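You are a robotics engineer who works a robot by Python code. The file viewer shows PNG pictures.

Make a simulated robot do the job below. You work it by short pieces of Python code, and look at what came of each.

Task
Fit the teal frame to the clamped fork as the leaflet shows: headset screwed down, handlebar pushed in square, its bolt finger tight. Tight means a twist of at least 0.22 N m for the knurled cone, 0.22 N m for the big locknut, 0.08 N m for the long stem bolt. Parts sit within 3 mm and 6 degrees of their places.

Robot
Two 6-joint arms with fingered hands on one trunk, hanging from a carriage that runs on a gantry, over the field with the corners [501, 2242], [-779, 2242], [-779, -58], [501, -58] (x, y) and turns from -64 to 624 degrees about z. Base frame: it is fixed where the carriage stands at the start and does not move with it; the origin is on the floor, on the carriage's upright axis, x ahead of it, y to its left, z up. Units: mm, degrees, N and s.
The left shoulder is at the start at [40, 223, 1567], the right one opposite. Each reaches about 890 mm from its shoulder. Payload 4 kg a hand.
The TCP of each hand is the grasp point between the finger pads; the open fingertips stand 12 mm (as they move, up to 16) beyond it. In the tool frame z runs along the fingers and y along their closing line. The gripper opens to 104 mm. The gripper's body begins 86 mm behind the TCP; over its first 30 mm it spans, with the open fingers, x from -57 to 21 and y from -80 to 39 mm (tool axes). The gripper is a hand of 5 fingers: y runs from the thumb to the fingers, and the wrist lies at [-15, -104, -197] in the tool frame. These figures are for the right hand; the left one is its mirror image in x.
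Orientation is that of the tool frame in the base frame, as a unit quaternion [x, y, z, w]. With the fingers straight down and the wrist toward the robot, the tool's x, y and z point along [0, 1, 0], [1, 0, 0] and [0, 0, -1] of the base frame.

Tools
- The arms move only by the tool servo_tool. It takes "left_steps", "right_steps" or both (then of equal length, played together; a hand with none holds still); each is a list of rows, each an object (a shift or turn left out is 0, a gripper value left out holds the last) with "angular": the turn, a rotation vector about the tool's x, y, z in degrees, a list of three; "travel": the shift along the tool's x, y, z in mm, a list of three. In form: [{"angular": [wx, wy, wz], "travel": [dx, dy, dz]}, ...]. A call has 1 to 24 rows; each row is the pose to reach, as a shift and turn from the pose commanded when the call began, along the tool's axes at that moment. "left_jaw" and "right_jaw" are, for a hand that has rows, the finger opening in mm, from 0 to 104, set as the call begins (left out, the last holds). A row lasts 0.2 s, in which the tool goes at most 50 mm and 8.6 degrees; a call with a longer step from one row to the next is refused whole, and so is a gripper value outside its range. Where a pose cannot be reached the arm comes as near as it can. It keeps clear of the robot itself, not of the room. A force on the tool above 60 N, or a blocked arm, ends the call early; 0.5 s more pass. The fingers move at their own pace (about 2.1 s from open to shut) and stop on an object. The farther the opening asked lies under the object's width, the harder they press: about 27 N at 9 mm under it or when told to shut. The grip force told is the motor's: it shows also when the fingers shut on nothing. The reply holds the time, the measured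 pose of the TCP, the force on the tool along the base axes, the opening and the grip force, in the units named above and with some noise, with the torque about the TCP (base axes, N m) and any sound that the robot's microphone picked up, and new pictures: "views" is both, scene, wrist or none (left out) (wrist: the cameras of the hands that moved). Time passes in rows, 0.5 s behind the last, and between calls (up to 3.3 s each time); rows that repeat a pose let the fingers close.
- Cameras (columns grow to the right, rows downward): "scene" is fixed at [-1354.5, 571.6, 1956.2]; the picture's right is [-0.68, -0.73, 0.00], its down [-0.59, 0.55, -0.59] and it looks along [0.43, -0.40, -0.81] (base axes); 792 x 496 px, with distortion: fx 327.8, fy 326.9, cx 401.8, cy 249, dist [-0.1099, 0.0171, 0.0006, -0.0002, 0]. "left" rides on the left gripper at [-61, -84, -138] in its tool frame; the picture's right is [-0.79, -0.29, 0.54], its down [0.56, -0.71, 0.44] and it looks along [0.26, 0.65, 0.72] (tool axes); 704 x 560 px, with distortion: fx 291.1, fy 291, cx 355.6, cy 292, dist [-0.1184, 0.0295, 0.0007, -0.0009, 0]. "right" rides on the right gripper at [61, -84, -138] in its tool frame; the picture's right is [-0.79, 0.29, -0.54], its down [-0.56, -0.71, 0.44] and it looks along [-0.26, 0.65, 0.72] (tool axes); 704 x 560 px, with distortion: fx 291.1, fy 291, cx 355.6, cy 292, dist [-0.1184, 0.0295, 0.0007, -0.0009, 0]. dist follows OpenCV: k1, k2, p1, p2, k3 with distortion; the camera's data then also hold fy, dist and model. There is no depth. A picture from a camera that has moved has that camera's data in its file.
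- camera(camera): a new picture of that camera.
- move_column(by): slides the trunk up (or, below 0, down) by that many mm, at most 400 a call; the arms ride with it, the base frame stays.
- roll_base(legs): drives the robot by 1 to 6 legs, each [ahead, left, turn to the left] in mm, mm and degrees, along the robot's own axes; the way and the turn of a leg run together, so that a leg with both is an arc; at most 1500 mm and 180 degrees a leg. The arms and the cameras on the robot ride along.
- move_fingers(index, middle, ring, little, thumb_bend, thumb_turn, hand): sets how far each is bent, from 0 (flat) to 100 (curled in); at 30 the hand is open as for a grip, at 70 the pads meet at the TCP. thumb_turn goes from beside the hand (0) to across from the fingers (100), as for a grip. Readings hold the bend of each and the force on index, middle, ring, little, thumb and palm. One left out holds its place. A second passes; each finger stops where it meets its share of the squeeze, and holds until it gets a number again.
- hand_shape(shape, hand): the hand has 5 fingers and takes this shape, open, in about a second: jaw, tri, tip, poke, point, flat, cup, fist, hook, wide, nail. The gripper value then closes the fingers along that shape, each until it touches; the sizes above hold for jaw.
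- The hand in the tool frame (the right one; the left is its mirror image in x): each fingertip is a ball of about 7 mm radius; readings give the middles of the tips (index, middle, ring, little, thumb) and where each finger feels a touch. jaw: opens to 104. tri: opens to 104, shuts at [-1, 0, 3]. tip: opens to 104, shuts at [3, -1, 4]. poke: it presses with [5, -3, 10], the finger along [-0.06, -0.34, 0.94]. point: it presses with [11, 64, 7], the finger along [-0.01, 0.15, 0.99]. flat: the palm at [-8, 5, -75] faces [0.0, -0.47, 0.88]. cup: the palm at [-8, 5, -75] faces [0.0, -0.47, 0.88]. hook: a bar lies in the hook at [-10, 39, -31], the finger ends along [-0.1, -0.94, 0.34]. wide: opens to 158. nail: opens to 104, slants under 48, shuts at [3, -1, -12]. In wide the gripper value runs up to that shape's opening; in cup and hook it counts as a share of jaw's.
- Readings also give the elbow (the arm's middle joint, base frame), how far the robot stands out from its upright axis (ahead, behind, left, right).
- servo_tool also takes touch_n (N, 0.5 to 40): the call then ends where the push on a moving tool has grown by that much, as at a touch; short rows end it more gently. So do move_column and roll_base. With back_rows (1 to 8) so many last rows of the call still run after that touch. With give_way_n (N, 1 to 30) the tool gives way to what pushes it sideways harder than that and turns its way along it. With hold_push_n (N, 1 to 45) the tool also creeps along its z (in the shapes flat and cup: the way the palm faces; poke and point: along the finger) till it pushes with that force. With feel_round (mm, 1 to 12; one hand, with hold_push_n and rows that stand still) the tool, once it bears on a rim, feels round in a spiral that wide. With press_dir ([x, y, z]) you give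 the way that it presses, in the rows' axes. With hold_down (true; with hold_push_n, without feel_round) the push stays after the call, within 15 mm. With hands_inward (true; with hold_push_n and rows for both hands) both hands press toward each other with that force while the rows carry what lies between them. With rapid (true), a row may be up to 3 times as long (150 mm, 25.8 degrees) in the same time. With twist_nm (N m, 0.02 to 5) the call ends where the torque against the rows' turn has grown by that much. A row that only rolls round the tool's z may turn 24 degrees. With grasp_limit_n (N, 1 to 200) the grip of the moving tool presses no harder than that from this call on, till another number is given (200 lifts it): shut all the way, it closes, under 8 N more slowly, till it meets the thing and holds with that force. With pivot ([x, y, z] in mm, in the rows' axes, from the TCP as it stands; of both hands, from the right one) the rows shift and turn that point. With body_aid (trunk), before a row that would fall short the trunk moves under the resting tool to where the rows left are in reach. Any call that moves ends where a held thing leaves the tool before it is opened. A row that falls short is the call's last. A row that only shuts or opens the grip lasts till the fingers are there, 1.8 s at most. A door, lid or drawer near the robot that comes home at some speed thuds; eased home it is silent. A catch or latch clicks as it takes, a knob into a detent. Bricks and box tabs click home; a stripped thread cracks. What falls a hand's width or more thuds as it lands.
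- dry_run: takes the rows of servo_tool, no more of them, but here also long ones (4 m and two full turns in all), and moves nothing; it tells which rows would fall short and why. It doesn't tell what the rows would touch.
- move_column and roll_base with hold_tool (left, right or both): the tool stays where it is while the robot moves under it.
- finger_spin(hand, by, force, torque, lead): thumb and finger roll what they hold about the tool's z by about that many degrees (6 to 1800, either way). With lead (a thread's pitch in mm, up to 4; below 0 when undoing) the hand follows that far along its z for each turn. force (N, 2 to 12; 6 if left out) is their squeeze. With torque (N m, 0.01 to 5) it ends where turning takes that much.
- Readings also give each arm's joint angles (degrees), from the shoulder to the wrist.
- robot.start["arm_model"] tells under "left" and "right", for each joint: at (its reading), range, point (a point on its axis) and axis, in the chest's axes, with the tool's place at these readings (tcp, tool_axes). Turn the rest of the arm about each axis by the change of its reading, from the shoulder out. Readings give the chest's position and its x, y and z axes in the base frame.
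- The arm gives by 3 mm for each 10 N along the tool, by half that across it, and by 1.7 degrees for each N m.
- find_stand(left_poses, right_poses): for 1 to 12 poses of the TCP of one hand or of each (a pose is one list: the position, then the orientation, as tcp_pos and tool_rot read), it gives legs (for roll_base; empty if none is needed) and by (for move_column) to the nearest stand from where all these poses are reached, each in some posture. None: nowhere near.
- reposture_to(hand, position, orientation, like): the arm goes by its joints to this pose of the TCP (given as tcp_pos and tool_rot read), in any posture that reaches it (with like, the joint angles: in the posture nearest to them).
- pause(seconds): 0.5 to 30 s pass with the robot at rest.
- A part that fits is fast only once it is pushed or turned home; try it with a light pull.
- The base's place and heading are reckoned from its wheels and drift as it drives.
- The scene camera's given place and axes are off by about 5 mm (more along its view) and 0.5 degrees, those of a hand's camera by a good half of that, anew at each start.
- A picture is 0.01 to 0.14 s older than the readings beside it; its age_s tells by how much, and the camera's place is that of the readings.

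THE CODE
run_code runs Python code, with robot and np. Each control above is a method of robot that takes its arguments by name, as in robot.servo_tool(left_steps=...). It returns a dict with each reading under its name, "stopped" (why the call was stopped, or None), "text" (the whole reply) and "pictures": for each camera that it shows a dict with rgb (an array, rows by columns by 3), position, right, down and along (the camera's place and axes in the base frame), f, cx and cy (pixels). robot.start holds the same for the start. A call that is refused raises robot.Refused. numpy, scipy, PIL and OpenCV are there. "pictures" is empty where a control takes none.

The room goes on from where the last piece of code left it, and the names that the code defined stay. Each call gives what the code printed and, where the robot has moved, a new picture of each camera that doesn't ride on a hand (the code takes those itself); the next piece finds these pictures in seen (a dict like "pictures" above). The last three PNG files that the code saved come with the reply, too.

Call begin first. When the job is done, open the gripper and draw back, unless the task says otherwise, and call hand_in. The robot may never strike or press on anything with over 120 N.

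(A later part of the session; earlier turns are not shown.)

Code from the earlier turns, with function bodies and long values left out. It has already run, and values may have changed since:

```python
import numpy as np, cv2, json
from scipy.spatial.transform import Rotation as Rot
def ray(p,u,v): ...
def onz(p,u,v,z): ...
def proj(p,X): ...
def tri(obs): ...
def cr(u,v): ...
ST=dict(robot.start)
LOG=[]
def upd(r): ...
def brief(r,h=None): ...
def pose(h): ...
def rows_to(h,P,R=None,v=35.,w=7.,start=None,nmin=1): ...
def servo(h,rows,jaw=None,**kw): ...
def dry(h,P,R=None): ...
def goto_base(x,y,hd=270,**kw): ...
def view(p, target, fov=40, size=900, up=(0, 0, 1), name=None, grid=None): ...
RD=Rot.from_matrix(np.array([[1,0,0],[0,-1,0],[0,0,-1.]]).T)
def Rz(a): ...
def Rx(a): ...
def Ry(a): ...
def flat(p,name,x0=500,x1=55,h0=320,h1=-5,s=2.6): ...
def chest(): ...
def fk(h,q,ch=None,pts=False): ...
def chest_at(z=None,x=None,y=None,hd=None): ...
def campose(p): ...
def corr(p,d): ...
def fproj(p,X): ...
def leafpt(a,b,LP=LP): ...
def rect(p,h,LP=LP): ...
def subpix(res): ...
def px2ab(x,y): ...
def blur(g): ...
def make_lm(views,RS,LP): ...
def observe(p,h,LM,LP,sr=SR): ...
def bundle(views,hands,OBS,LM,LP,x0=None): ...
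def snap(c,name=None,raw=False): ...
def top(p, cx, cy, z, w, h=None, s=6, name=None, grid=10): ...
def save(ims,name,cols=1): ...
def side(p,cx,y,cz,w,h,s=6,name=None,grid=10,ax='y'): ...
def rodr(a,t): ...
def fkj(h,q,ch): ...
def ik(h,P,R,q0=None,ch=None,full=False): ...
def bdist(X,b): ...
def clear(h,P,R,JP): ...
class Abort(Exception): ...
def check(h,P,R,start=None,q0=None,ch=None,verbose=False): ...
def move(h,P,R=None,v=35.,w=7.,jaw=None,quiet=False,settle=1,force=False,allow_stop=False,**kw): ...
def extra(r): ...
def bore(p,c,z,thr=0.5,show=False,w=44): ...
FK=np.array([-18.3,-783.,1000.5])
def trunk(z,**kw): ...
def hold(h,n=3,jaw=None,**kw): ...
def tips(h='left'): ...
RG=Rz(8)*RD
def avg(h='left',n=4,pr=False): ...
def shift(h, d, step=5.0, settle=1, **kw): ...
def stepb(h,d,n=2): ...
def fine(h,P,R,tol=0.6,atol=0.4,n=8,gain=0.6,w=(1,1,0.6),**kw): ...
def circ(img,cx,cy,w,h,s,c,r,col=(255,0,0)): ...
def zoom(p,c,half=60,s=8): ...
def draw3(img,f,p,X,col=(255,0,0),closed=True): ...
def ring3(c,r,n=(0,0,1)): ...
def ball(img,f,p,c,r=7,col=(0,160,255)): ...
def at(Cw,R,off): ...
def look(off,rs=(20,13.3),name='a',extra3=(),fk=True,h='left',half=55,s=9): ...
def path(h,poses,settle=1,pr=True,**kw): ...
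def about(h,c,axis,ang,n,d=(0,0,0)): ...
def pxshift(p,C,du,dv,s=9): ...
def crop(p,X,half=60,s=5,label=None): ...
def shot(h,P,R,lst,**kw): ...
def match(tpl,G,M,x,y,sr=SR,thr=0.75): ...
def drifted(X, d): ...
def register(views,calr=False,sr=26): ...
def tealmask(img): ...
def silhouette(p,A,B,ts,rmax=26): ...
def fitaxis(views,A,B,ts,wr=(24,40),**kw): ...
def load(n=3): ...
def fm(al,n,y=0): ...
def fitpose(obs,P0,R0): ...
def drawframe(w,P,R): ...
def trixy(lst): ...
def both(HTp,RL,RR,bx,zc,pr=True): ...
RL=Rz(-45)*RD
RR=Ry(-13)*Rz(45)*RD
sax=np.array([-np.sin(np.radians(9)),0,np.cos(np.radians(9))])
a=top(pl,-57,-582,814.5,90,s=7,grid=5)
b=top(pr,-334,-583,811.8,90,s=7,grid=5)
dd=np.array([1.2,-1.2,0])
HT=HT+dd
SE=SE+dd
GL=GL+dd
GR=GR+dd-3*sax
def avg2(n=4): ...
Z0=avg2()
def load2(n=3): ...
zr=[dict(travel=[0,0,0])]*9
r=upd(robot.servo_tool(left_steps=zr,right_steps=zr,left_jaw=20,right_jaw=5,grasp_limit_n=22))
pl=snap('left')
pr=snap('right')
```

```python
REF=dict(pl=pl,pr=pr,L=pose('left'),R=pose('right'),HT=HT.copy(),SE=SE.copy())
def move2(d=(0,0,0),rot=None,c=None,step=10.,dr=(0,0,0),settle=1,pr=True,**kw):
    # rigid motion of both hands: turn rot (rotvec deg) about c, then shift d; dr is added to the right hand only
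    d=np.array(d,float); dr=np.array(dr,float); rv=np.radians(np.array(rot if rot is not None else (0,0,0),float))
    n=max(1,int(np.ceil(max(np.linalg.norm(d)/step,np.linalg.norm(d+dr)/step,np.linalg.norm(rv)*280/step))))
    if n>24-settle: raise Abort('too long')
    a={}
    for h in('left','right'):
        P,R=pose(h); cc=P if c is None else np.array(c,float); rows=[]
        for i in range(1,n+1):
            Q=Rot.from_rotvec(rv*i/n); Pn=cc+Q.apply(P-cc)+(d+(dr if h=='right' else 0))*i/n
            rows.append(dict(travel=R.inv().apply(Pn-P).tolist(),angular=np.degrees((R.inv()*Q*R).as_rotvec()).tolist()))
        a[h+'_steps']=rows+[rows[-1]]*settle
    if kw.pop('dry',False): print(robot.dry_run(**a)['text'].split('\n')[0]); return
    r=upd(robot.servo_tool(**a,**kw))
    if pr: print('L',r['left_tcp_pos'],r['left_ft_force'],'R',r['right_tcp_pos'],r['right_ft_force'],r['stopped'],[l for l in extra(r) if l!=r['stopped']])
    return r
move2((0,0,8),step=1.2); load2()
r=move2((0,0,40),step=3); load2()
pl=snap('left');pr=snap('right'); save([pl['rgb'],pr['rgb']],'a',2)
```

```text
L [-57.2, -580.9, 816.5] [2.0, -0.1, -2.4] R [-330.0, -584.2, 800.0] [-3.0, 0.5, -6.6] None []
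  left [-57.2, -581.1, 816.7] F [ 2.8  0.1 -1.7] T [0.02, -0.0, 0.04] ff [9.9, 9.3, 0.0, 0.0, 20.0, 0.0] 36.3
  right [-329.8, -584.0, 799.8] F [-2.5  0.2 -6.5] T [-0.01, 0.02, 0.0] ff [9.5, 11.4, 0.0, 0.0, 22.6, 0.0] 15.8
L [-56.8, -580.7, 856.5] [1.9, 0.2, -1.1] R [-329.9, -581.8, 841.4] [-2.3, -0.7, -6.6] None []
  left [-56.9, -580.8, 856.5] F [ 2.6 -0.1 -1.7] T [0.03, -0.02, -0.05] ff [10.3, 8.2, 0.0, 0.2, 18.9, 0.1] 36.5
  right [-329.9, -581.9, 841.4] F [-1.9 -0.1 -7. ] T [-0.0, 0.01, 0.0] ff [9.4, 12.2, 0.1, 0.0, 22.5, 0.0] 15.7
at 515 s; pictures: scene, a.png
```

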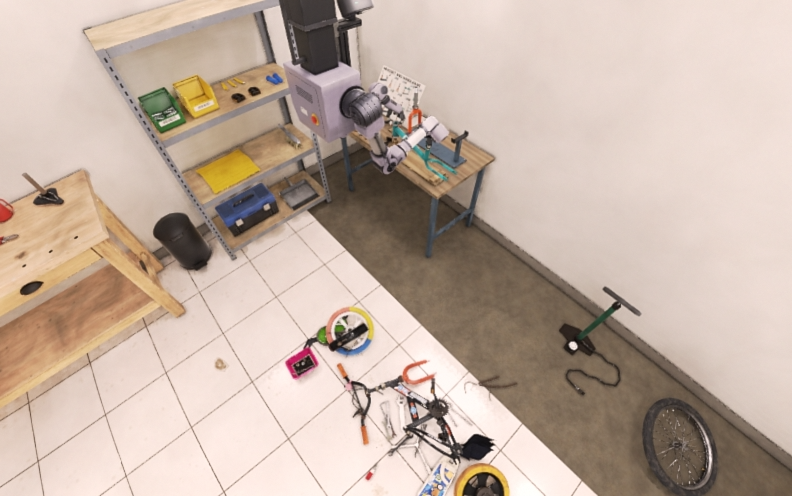

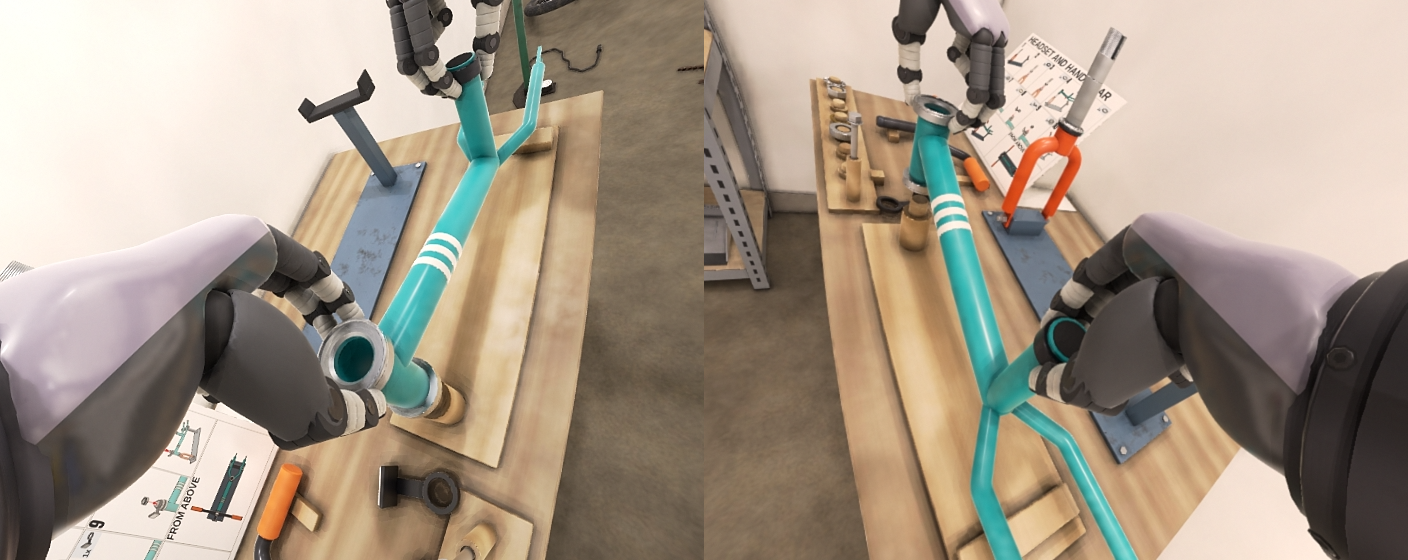

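```python
def chk2(d):
    for h in('left','right'):
        P,R=pose(h); check(h,P+np.array(d),R,verbose=True)
chk2((0,-90,140)); chk2((0,-100,255))
move2((0,-90,140),step=10,dry=True)
r=move2((0,-90,140),step=10,touch_n=8)
if not r['stopped']:
    move2((0,-10,118),step=10,dry=True)
    r=move2((0,-10,118),step=10,touch_n=8)
load2(2)
pl=snap('left');pr=snap('right'); save([pl['rgb'],pr['rgb']],'a',2)
```

```text
check left [ -56.9 -670.8  996.5] err 0.0 q [  38.   -5.    0.   91.   21. -100.  -34.] minq2 -5 clear 117 fork
check right [-329.9 -671.9  981.4] err 0.0 q [ 35.  -6.   0.  90.  31. -93. -29.] minq2 -7 clear 152 rest
check left [ -56.9 -680.8 1111.5] err 0.0 q [  51.   -4.    0.   91.   22. -112.  -28.] minq2 -5 clear 134 fork
check right [-329.9 -681.9 1096.4] err 0.0 q [  46.   -6.    0.   93.   32. -104.  -21.] minq2 -7 clear 160 rest
every row is in reach
L [-56.7, -670.8, 997.0] [4.0, -0.3, -1.9] R [-329.3, -671.9, 982.6] [-3.6, 0.2, -7.0] None []
every row is in reach
L [-57.1, -680.4, 1116.6] [2.9, -0.3, -2.0] R [-328.7, -683.8, 1100.1] [-3.5, -0.3, -7.2] None []
  left [-57.1, -680.6, 1116.6] F [ 3.1 -0.1 -1.6] T [-0.0, 0.0, 0.01] ff [10.0, 9.9, 0.0, 0.1, 19.9, 0.0] 36.2
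  right [-328.7, -684.0, 1100.2] F [-2.6 -0.2 -7.2] T [-0.02, 0.02, 0.02] ff [9.2, 12.8, 0.0, 0.0, 22.8, 0.0] 15.3
at 528 s; pictures: scene, a.png
```

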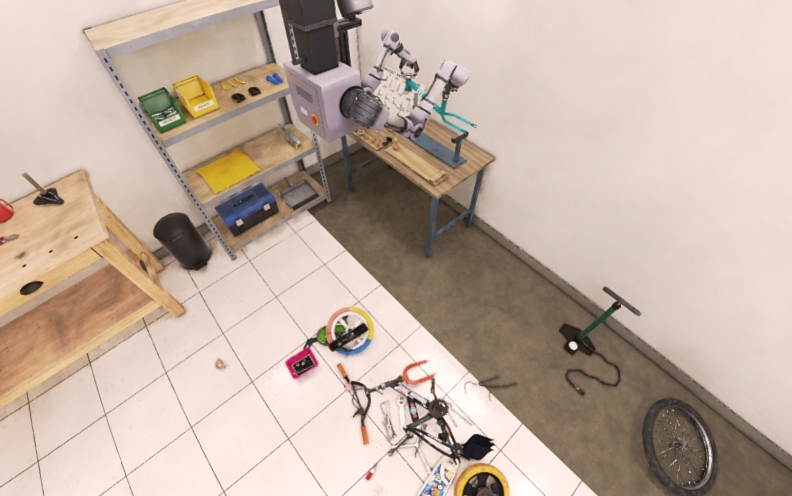

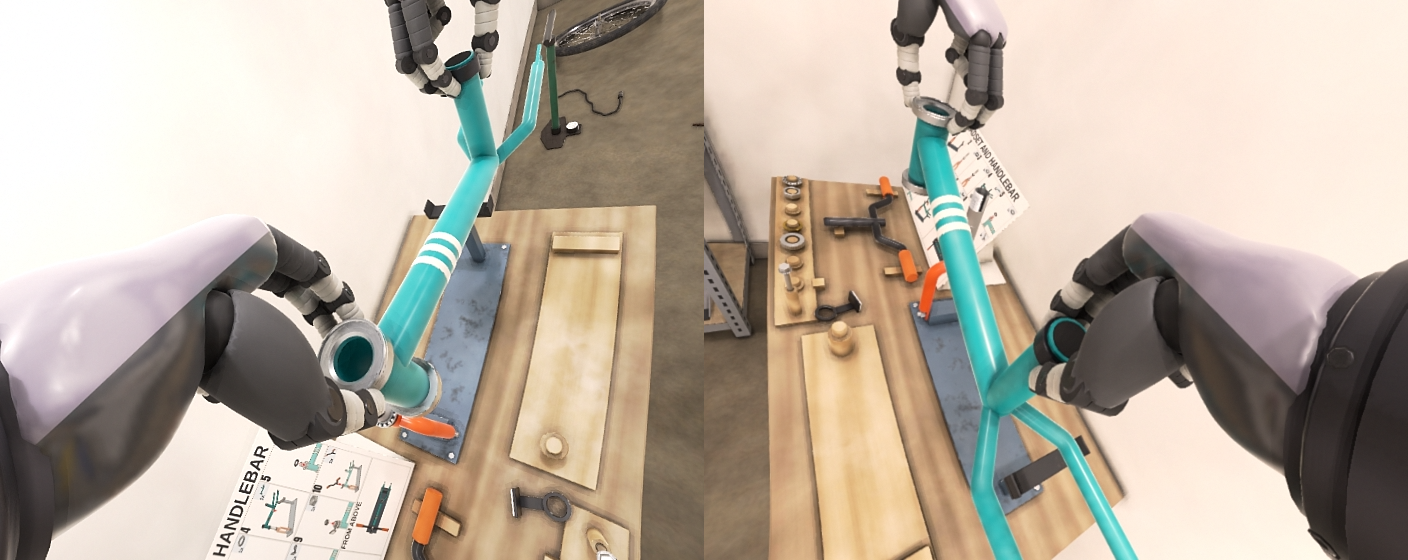

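```python
goto_base(-180,-56,-90)
offL=REF['L'][1].inv().apply(REF['HT']-REF['L'][0]); offR=REF['R'][1].inv().apply(REF['SE']-REF['R'][0]); print(offL,offR)
def fpose():
    P,R=pose('left'); a=P+R.apply(offL); P,R=pose('right'); b=P+R.apply(offR); return a,b
a,b=fpose(); print(a,b,b-a,REF['SE']-REF['HT'])
d=np.array([FK[0],FK[1],1116])-a; dr=np.array([0,-783-b[1]-d[1],0]); print(d,dr)
chk2(d)
r=move2(d,dr=dr,step=6,touch_n=6); print(fpose()); load2(2)
pl=snap('left');pr=snap('right'); save([pl['rgb'],pr['rgb']],'a',2); register([pl,pr])
a,b=fpose()
def lookf(name='b'):
    pl=snap('left');pr=snap('right'); a,b=fpose(); ims=[]
    for p,half,s in((pl,44,8),(pr,22,16)):
        img,f=zoom(p,fproj(p,a+[0,0,-96])[0],half,s)
        for z in (0,-87,-96): draw3(img,f,p,ring3(a+[0,0,z],23.3))
        draw3(img,f,p,ring3(FK,12.5),(0,200,0)); draw3(img,f,p,ring3([FK[0],FK[1],970],12.6),(0,200,0)); draw3(img,f,p,ring3([FK[0],FK[1],873],20.5),(0,200,0)); ims.append(img)
    save(ims,name,2); return pl,pr
lookf();
```

```text
base [-182.3, -53.3, -89.9] None [-178.4, -53.3, 1296.8]
[ 1.3  0.5 -3. ] [ -0.4   1.5 -16.3]
[  -8.5 -677.2 1118.2] [-285.7 -682.7 1116.9] [-277.2   -5.5   -1.2] [-277.1   -1.6   -2.6]
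[  -9.8 -105.8   -2.2] [0.  5.5 0. ]
check left [ -18.9 -781.7 1113. ] err 0.0 q [ 69.  -4.   0.  52.  22. -92. -35.] minq2 -4 clear 193 wall
check right [-292.6 -787.1 1098.7] err 0.0 q [ 66.  -3.   0.  52.  34. -86. -32.] minq2 -5 clear 186 wall
L [-21.4, -782.5, 1112.5] [3.0, 0.0, -1.3] R [-293.7, -781.8, 1099.4] [-3.0, -0.2, -6.0] None []
(array([ -20.8, -783.8, 1115.5]), array([-296.5, -783.3, 1115.4]))
  left [-21.4, -782.5, 1112.3] F [ 2.3  0.2 -2.4] T [0.01, -0.02, -0.08] ff [10.1, 8.7, 0.0, 0.0, 18.8, 0.0] 35.6
  right [-293.7, -781.7, 1099.2] F [-2.8  0.  -7.2] T [0.03, 0.04, 0.02] ff [9.1, 13.1, 0.1, 0.0, 22.4, 0.0] 15.3
[41, 57]
drift [-0.28, -0.51, 0.06] [0.78, 0.89, 0.1] mount [0.0, 0.0, 0.0, 0.0, 0.0, -0.0] [4.0, 4.0, 5.0, 0.4, 0.4, 0.4] rms 0.47
at 535 s; pictures: scene, a.png, b.png
```

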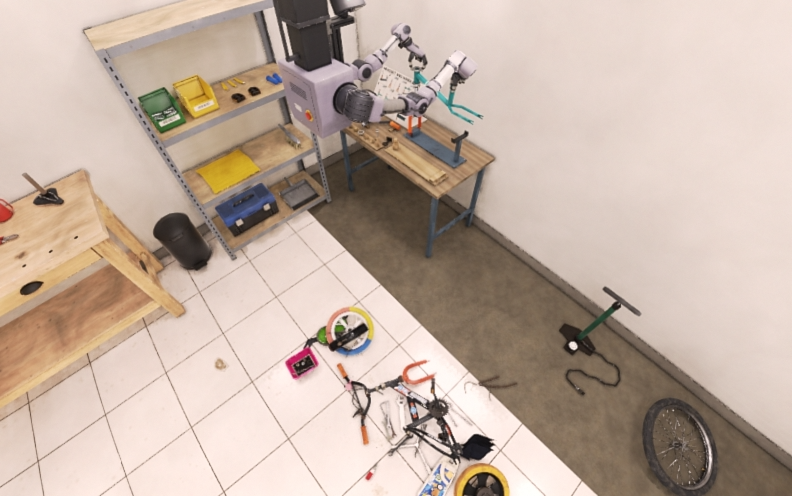

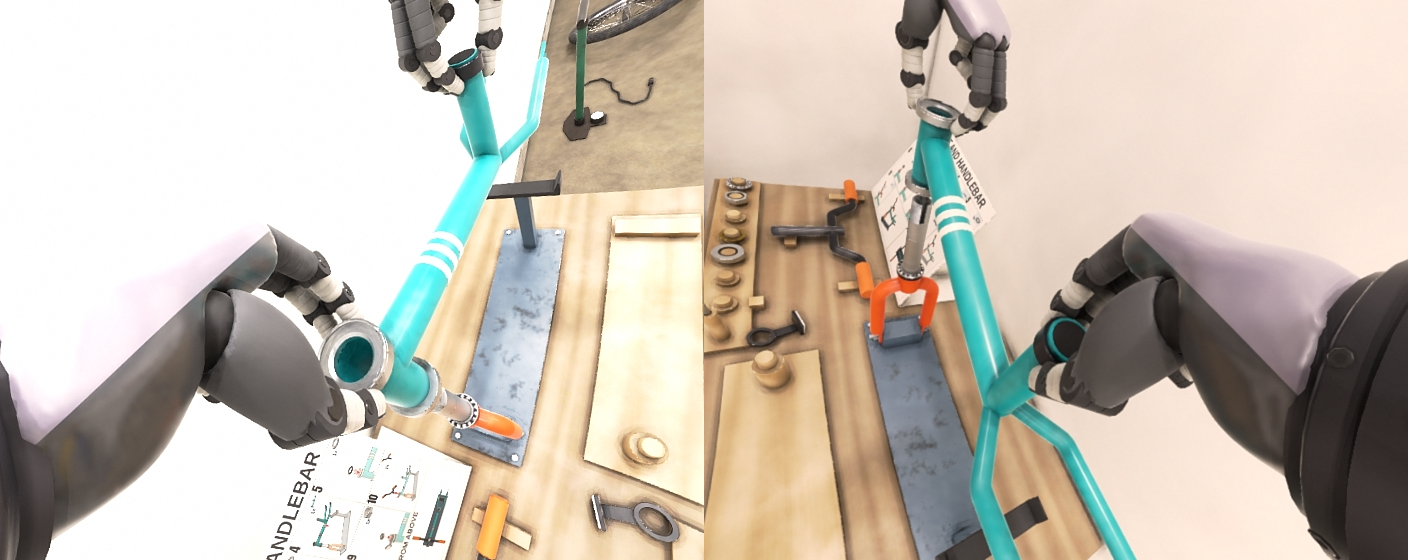

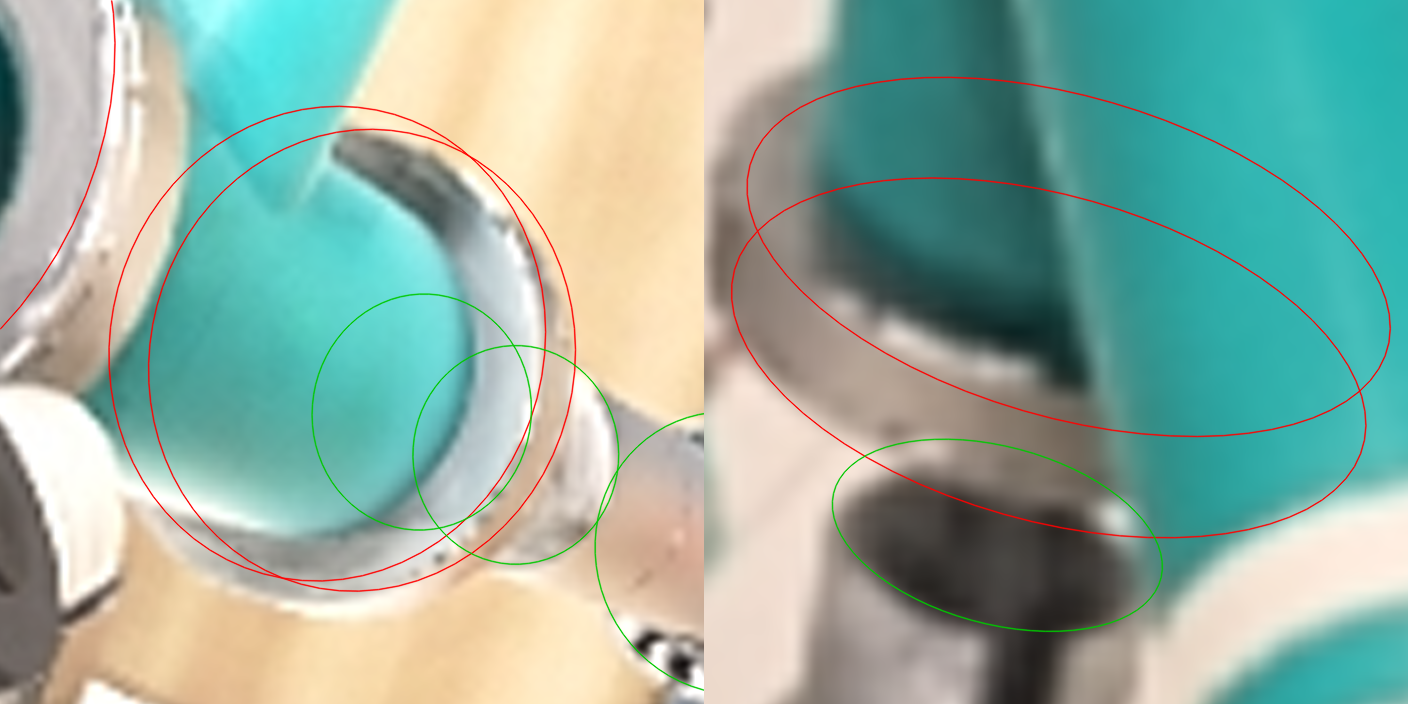

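```python
r=move2((0.3,-0.4,-16),step=2,touch_n=4)
if not r['stopped']: r=move2((0,0,-20),step=1,touch_n=3.5)
print(fpose()); load2(3); lookf();
```

```text
L [-19.5, -783.2, 1098.1] [2.8, 1.0, -2.4] R [-292.7, -781.7, 1082.8] [-3.7, -0.2, -6.6] None []
L [-21.1, -782.5, 1077.1] [2.7, -0.3, -1.5] R [-292.2, -782.8, 1063.7] [-3.1, -0.3, -6.3] None []
(array([ -20.5, -783.8, 1080.1]), array([-295.1, -784.2, 1079.7]))
  left [-21.0, -782.5, 1077.1] F [ 2.5  0.6 -2.2] T [0.01, -0.01, -0.07] ff [9.8, 8.7, 0.1, 0.0, 19.0, 0.0] 35.9
  right [-292.1, -782.7, 1063.6] F [-3.4 -0.4 -6.9] T [-0.01, 0.01, -0.03] ff [8.7, 14.1, 0.0, 0.1, 23.0, 0.0] 15.3
at 543 s; pictures: scene, b.png
```

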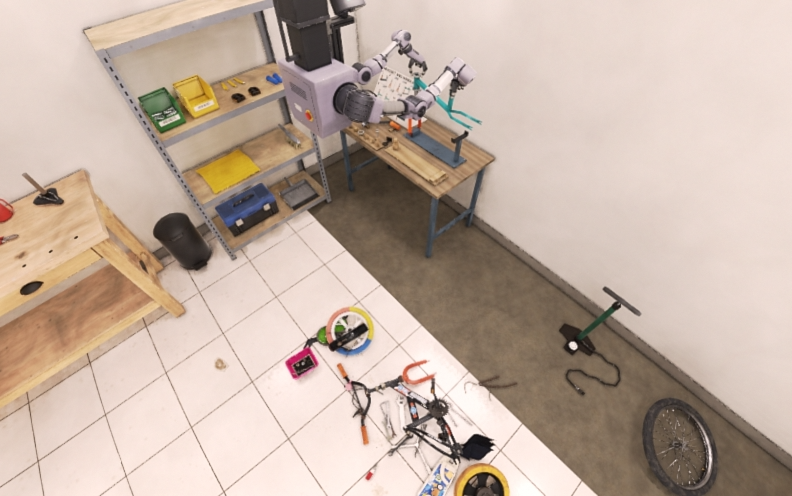

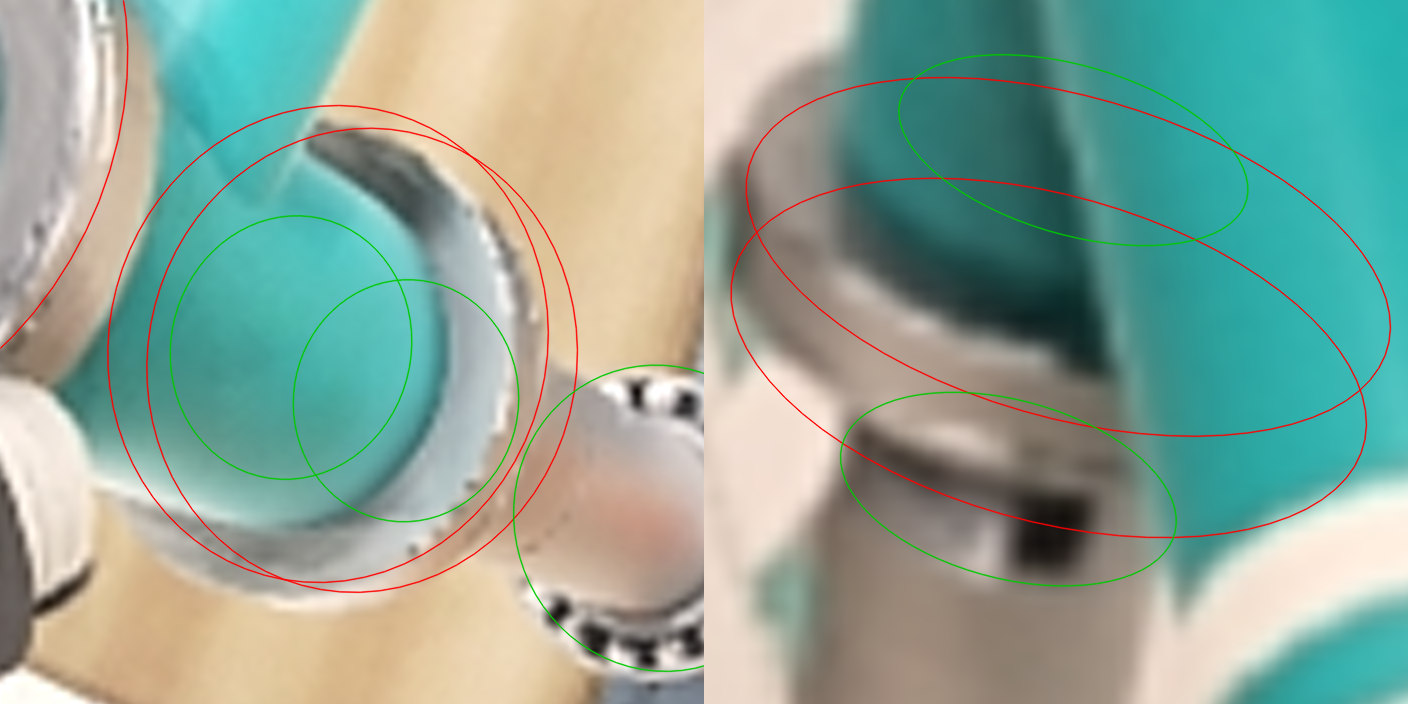

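```python
r=move2((0,0,-44),dr=(0,0.5,-1.5),step=2,touch_n=4); z=load2(2)
if not r['stopped']: r=move2((0,0,-42),step=2,touch_n=4); z=load2(2)
print(fpose())
pl=snap('left');pr=snap('right'); save([pl['rgb'],pr['rgb']],'a',2)
```

```text
L [-18.8, -783.0, 1032.3] [2.7, 1.4, -2.6] R [-293.3, -782.3, 1018.2] [-3.1, 0.0, -6.5] None []
  left [-18.9, -782.9, 1032.2] F [ 3.   1.6 -1.9] T [-0.0, -0.01, -0.12] ff [9.9, 8.1, 0.1, 0.0, 18.7, 0.0] 35.6
  right [-293.4, -782.4, 1018.4] F [-2.8 -0.2 -7.5] T [-0.01, 0.03, -0.02] ff [8.5, 14.2, 0.0, 0.0, 22.7, 0.0] 15.3
L [-19.7, -782.5, 990.0] [3.7, 0.2, -1.4] R [-291.3, -781.4, 976.0] [-4.6, -0.6, -6.4] None []
  left [-19.6, -782.5, 989.9] F [ 3.6  0.4 -1.9] T [-0.03, 0.01, -0.06] ff [9.7, 9.5, 0.0, 0.1, 19.6, 0.1] 35.6
  right [-291.3, -781.3, 976.0] F [-3.3  0.6 -6.8] T [0.02, 0.03, 0.03] ff [8.7, 13.6, 0.1, 0.0, 22.7, 0.0] 15.2
(array([ -19. , -783.8,  992.9]), array([-294.2, -782.7,  992. ]))
at 555 s; pictures: scene, a.png
```

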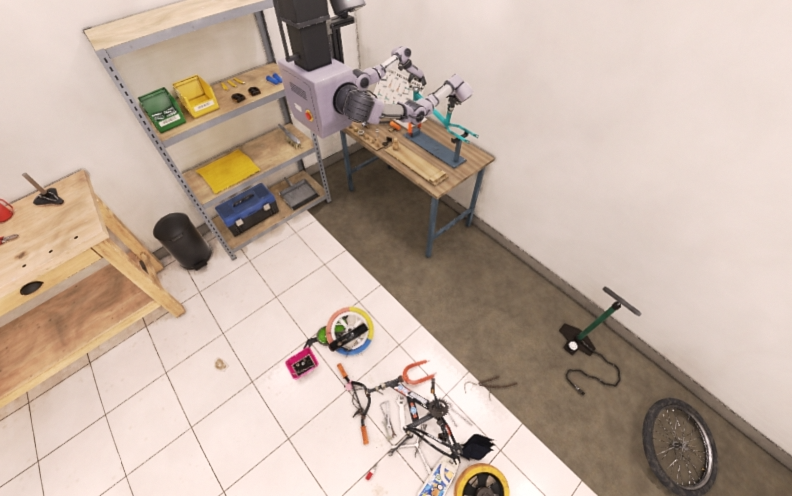

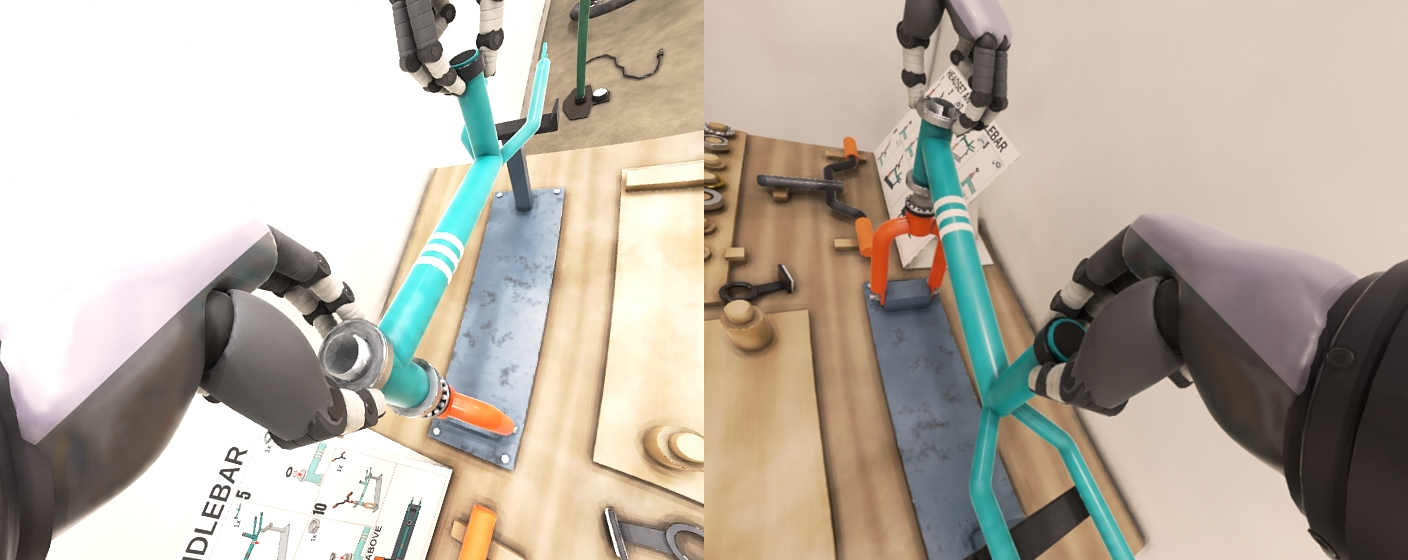

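```python
r=move2((0,0,-18),step=1.5,touch_n=4); z=load2(2)
for i in range(10):
    if z['left'][2]>0.5 or z['right'][2]>-2.5: break
    r=move2((0,0,-2),step=0.7,pr=False); z=load2(1)
print(fpose())
pl=snap('left');pr=snap('right'); save([pl['rgb'],pr['rgb']],'a',2); lookf();
```

```text
L [-19.4, -782.8, 973.8] [3.6, -0.7, -1.5] R [-291.8, -781.5, 956.8] [-2.7, 0.1, -6.7] None []
  left [-19.5, -782.9, 973.8] F [ 3.2  0.2 -2.4] T [0.03, 0.0, -0.07] ff [9.9, 9.5, 0.0, 0.0, 19.5, 0.0] 35.6
  right [-291.8, -781.6, 956.9] F [-3.7 -0.4 -6.4] T [-0.0, -0.01, 0.04] ff [8.9, 13.5, 0.0, 0.0, 22.6, 0.0] 15.2
  left [-21.6, -782.1, 970.2] F [ 2.5  0.6 -1.7] T [0.01, -0.02, -0.05] ff [9.9, 9.5, 0.1, 0.0, 19.5, 0.1] 35.6
  right [-293.1, -782.8, 956.3] F [-2.8 -0.8 -6.8] T [0.02, 0.04, -0.04] ff [8.8, 14.5, 0.1, 0.0, 23.4, 0.0] 15.5
  left [-20.1, -782.2, 968.2] F [ 4.1  0.7 -2.8] T [-0.02, -0.02, -0.07] ff [9.6, 9.3, 0.1, 0.0, 19.8, 0.0] 35.6
  right [-291.7, -782.0, 955.0] F [-2.8 -0.2 -7.3] T [0.06, 0.04, -0.04] ff [8.6, 14.3, 0.0, 0.1, 23.6, 0.0] 15.5
  left [-20.8, -782.7, 967.2] F [ 3.6  0.3 -1.5] T [0.02, -0.02, -0.07] ff [9.8, 9.2, 0.0, 0.0, 19.4, 0.0] 35.2
  right [-292.0, -781.5, 951.7] F [-3.8 -0.  -6.7] T [0.0, 0.01, -0.02] ff [8.3, 14.1, 0.1, 0.0, 23.0, 0.0] 15.4
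  left [-20.6, -781.8, 965.9] F [ 3.   0.7 -1.6] T [-0.05, -0.02, -0.09] ff [9.6, 9.4, 0.0, 0.1, 19.4, 0.0] 34.9
  right [-291.5, -781.6, 950.3] F [-2.8  1.2 -7.1] T [0.06, -0.02, 0.01] ff [8.6, 13.4, 0.0, 0.0, 22.8, 0.1] 14.9
  left [-19.5, -782.9, 963.0] F [3.5 0.6 0.7] T [0.01, 0.0, -0.07] ff [9.9, 9.6, 0.0, 0.0, 20.0, 0.0] 35.2
  right [-292.3, -783.6, 950.6] F [-3.5  0.5 -4.8] T [0.04, 0.04, 0.0] ff [8.7, 13.8, 0.1, 0.1, 22.8, 0.0] 14.9
(array([ -18.9, -784.2,  966. ]), array([-295.2, -785. ,  966.6]))
at 567 s; pictures: scene, a.png, b.png
```

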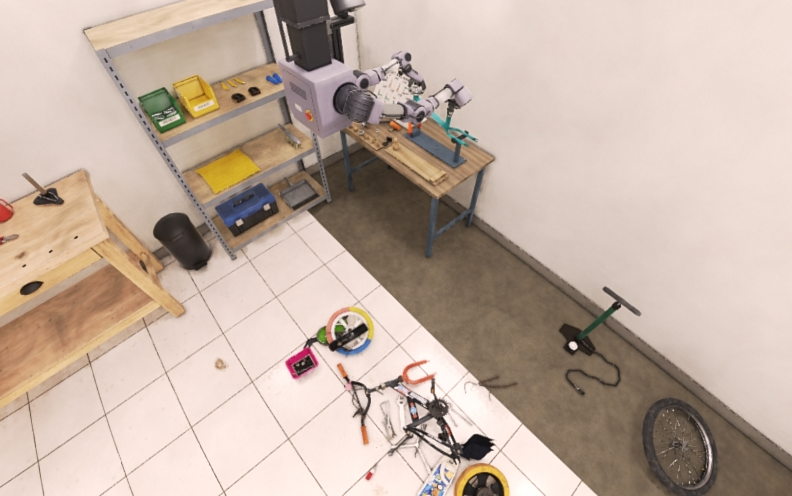

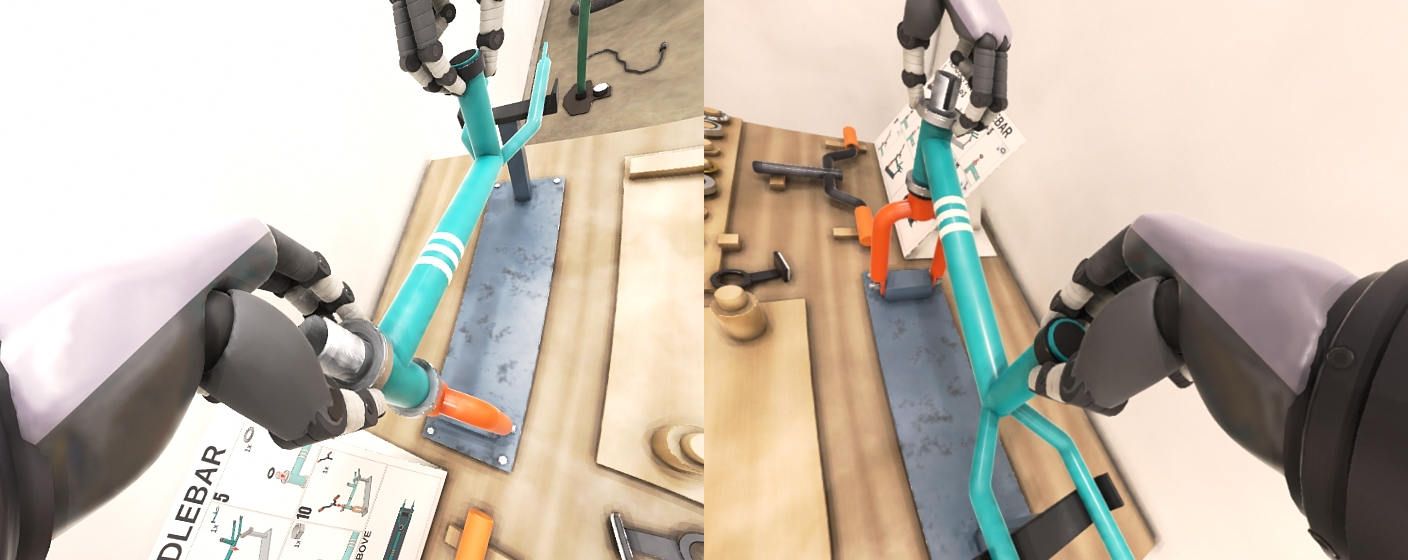

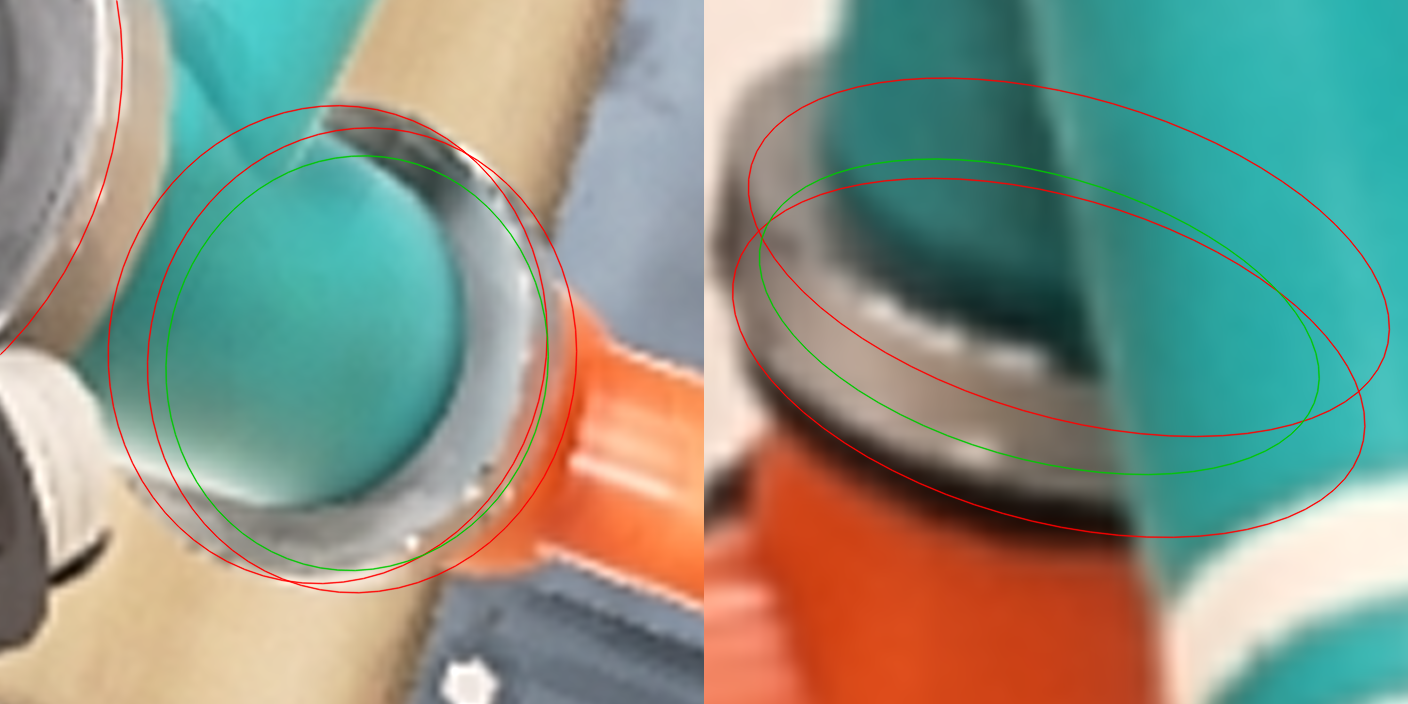

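```python
for i in range(4):
    if z['right'][2]>-1.5: break
    r=shift('right',[0,0,-1],step=0.5); z=load2(2)
zr=[dict(travel=[0,0,0])]*4
r=upd(robot.servo_tool(left_steps=zr,right_steps=zr,left_jaw=66,right_jaw=54)); print(extra(r)); load2(1)
move('left',pose('left')[0]+[0,0,60],v=8,touch_n=3,quiet=True)
move('right',pose('right')[0]+45*sax,v=8,touch_n=3,quiet=True)
VN=[]
shot('right',[-420,-740,1000],Rz(10)*RD,VN)
shot('right',[-430,-700,960],Rz(0)*RD,VN)
save([top(v,-400,-783,848,170,160,s=4) for v in VN],'a',2)
move('left',[30,-690,1040],Rz(-20)*RD,quiet=True)
move('left',[70,-620,840],RD,quiet=True,settle=2); p=snap('left'); 
move('left',[70,-620,920],RD,quiet=True,settle=2); p2=snap('left'); 
save([side(p,-18,-783,890,110,100,s=6,grid=5),side(p2,-18,-783,965,110,100,s=6,grid=5)],'b',2)
```

```text
right [-292.2, -783.5, 950.5] F=[-4.9, -0.3, -3.5] T=[0.04, 0.06, -0.02] gap=15.0 ff=[8.9, 14.2, 0.0, 0.1, 22.7, 0.0] stop=None []
  left [-19.4, -783.1, 963.0] F [ 2.9  1.8 -0.2] T [-0.03, 0.0, -0.07] ff [10.0, 9.6, 0.1, 0.1, 19.9, 0.0] 35.2
  right [-292.2, -783.5, 950.5] F [-3.  -1.1 -3.8] T [0.0, 0.01, 0.02] ff [8.8, 14.2, 0.0, 0.0, 22.6, 0.0] 15.0
right [-292.2, -784.1, 950.3] F=[-3.5, 1.2, -0.3] T=[0.07, 0.05, 0.01] gap=15.1 ff=[9.2, 13.7, 0.0, 0.1, 24.2, 0.0] stop=None []
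  left [-19.4, -783.2, 963.0] F [ 3.4  0.2 -0.1] T [-0.03, 0.01, -0.04] ff [9.9, 9.7, 0.1, 0.1, 19.9, 0.0] 35.2
  right [-292.1, -784.1, 950.3] F [-3.1  2.1 -1.6] T [0.06, 0.05, -0.03] ff [9.2, 13.9, 0.1, 0.0, 24.5, 0.1] 15.7
right [-292.1, -784.0, 950.2] F=[-3.8, 1.1, -0.8] T=[0.13, 0.07, -0.03] gap=15.7 ff=[9.2, 14.5, 0.0, 0.0, 24.3, 0.0] stop=None []
  left [-19.5, -783.2, 963.0] F [2.5 1.2 0.5] T [0.02, 0.01, -0.07] ff [9.7, 9.7, 0.1, 0.0, 20.1, 0.0] 35.2
  right [-292.1, -784.0, 950.2] F [-2.9  0.3 -0.2] T [0.06, 0.06, -0.02] ff [9.2, 14.5, 0.0, 0.0, 24.3, 0.0] 15.7
['heard: snap']
  left [-21.4, -783.1, 962.3] F [-0.8  0.2 -0.5] T [0.02, -0.0, 0.02] ff [0.0, 0.0, 0.1, 0.0, 0.1, 0.1] 65.6
  right [-292.1, -783.3, 946.5] F [ 0.5  0.8 -0. ] T [-0.02, 0.0, -0.01] ff [0.0, 0.0, 0.1, 0.0, 0.0, 0.0] 53.3
right at [-427.6 -703.4  959. ] err 4.3mm 0.5deg F=[-0.5, -0.1, 0.2] gap=53.2 stop=None []
at 587 s; pictures: scene, a.png, b.png
```

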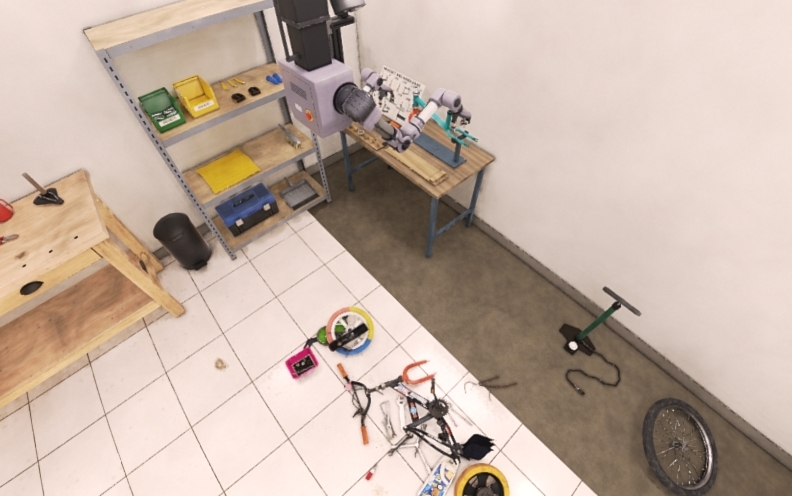

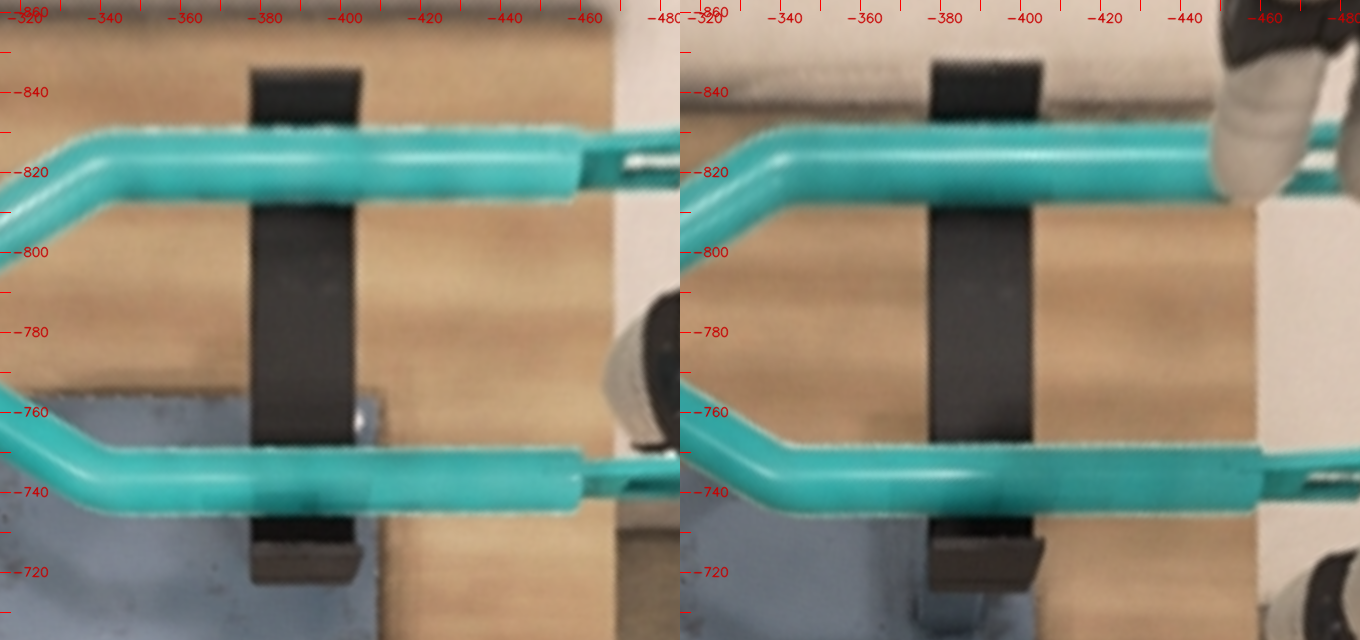

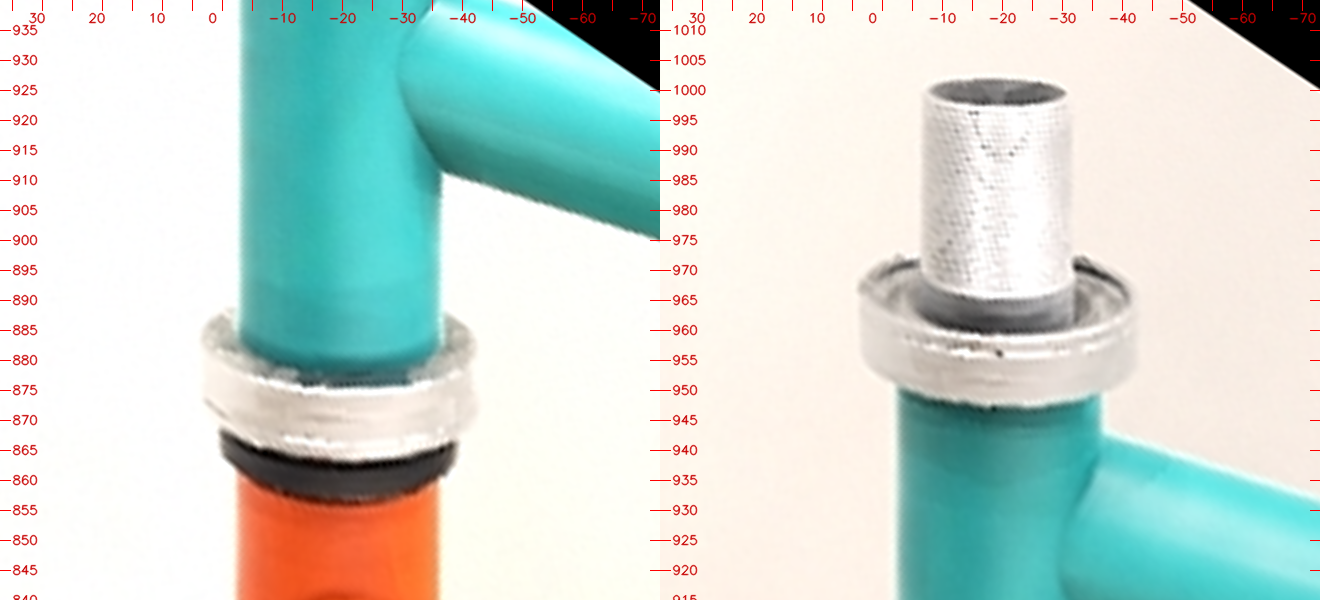

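```python
for t in LOG:
    if t and 'heard' in t: print([l for l in t.split('\n') if 'heard' in l or l.startswith('clock')])
move('right',[-450,-520,1000],RD,quiet=True)
r=upd(robot.hand_shape(shape='tip',hand='left'))
move('left',[150,-580,900],RG,quiet=True,jaw=56)
trunk(1230)
for yaw in (8,20,30):
    check('left',[452,-519,740],Rz(yaw)*RD,verbose=True); check('left',[452,-519,684],Rz(yaw)*RD,verbose=True)
print(ST['chest position'])
```

```text
['clock: 574.3', 'heard: snap']
chest [-178.9, -54.6, 1231.3] None []
check left [ 452. -519.  740.] err 0.0 q [  4.  48.   0.  73.  53. -45.  -7.] minq2 16 clear -5 shelf
check left [ 452. -519.  684.] err 0.0 q [ 10.  42.   0.  60.  54. -41. -18.] minq2 15 clear 4 shelf
check left [ 452. -519.  740.] err 0.0 q [  2.  46.   0.  75.  39. -46.  13.] minq2 15 clear 10 shelf
check left [ 452. -519.  684.] err 0.0 q [  8.  40.   0.  63.  38. -40.   4.] minq2 15 clear 19 shelf
check left [ 452. -519.  740.] err 0.0 q [  2.  43.   0.  76.  28. -48.  27.] minq2 15 clear 26 shelf
check left [ 452. -519.  684.] err 0.0 q [  7.  37.   0.  64.  26. -41.  21.] minq2 14 clear 35 shelf
[-178.9, -54.6, 1231.3]
at 593 s; pictures: scene
```

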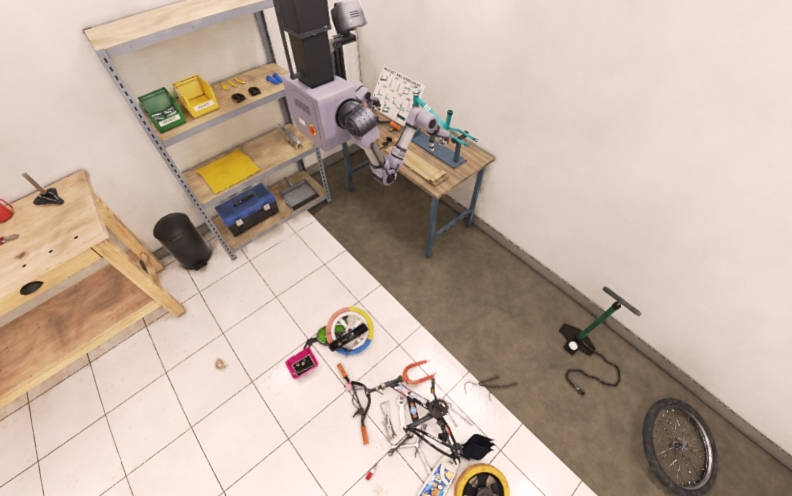

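```python
move('right',[-450,-480,1000],RD,quiet=True)
goto_base(-242,-56,-90)
for yaw in (8,30,45,55):
    check('left',[452,-519,740],Rz(yaw)*RD,verbose=True); check('left',[452,-519,684],Rz(yaw)*RD,verbose=True)
```

```text
Traceback (most recent call last):
  File "code90", line 2, in <module>
    move('right',[-450,-480,1000],RD,quiet=True)
    ~~~~^^^^^^^^^^^^^^^^^^^^^^^^^^^^^^^^^^^^^^^^
  File "code24", line 46, in move
    if not force and (em>2 or q2<-7 or worst[0]<15): raise Abort(f'{h} {P}: ik err {em:.1f} minq2 {q2:.1f} clear {worst} q {q}')
                                                     ^^^^^^^^^^^^^^^^^^^^^^^^^^^^^^^^^^^^^^^^^^^^^^^^^^^^^^^^^^^^^^^^^^^^^^^^^^^
Abort: right [-450, -480, 1000]: ik err 49.2 minq2 0.6 clear (np.float64(266.9450831592232), 'table') q [  20.     0.6    0.   140.5    0.6 -114.     0.7]
at 593 s; pictures: none, as the robot has not moved
```

```python
print(pose('right')[0])
goto_base(-242,-56,-90)
for yaw in (8,30,45,55):
    check('left',[452,-519,740],Rz(yaw)*RD,verbose=True); check('left',[452,-519,684],Rz(yaw)*RD,verbose=True)
```

```text
[-451.9 -517.5  934.1]
base [-236.9, -55.9, -89.8] None [-237.4, -57.8, 1231.1]
check left [ 452. -519.  740.] err 0.0 q [ 14.  49.   0.  56.  63. -46. -25.] minq2 16 clear 10 shelf
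check left [ 452. -519.  684.] err 0.0 q [ 27.  43.   0.  33.  66. -42. -44.] minq2 16 clear 24 shelf
check left [ 452. -519.  740.] err 0.0 q [  9.  46.   0.  63.  37. -44.  15.] minq2 16 clear 39 shelf
check left [ 452. -519.  684.] err 0.0 q [ 16.  40.   0.  48.  37. -37.   5.] minq2 15 clear 49 shelf
check left [ 452. -519.  740.] err 0.0 q [ 10.  43.   0.  64.  22. -49.  37.] minq2 15 clear 63 shelf
check left [ 452. -519.  684.] err 0.0 q [ 16.  37.   0.  49.  19. -39.  31.] minq2 15 clear 73 shelf
check left [ 452. -519.  740.] err 0.0 q [ 11.  41.   0.  63.  13. -53.  48.] minq2 15 clear 80 shelf
check left [ 452. -519.  684.] err 0.0 q [ 17.  35.   0.  47.   9. -42.  46.] minq2 14 clear 89 shelf
at 594 s; pictures: scene
```

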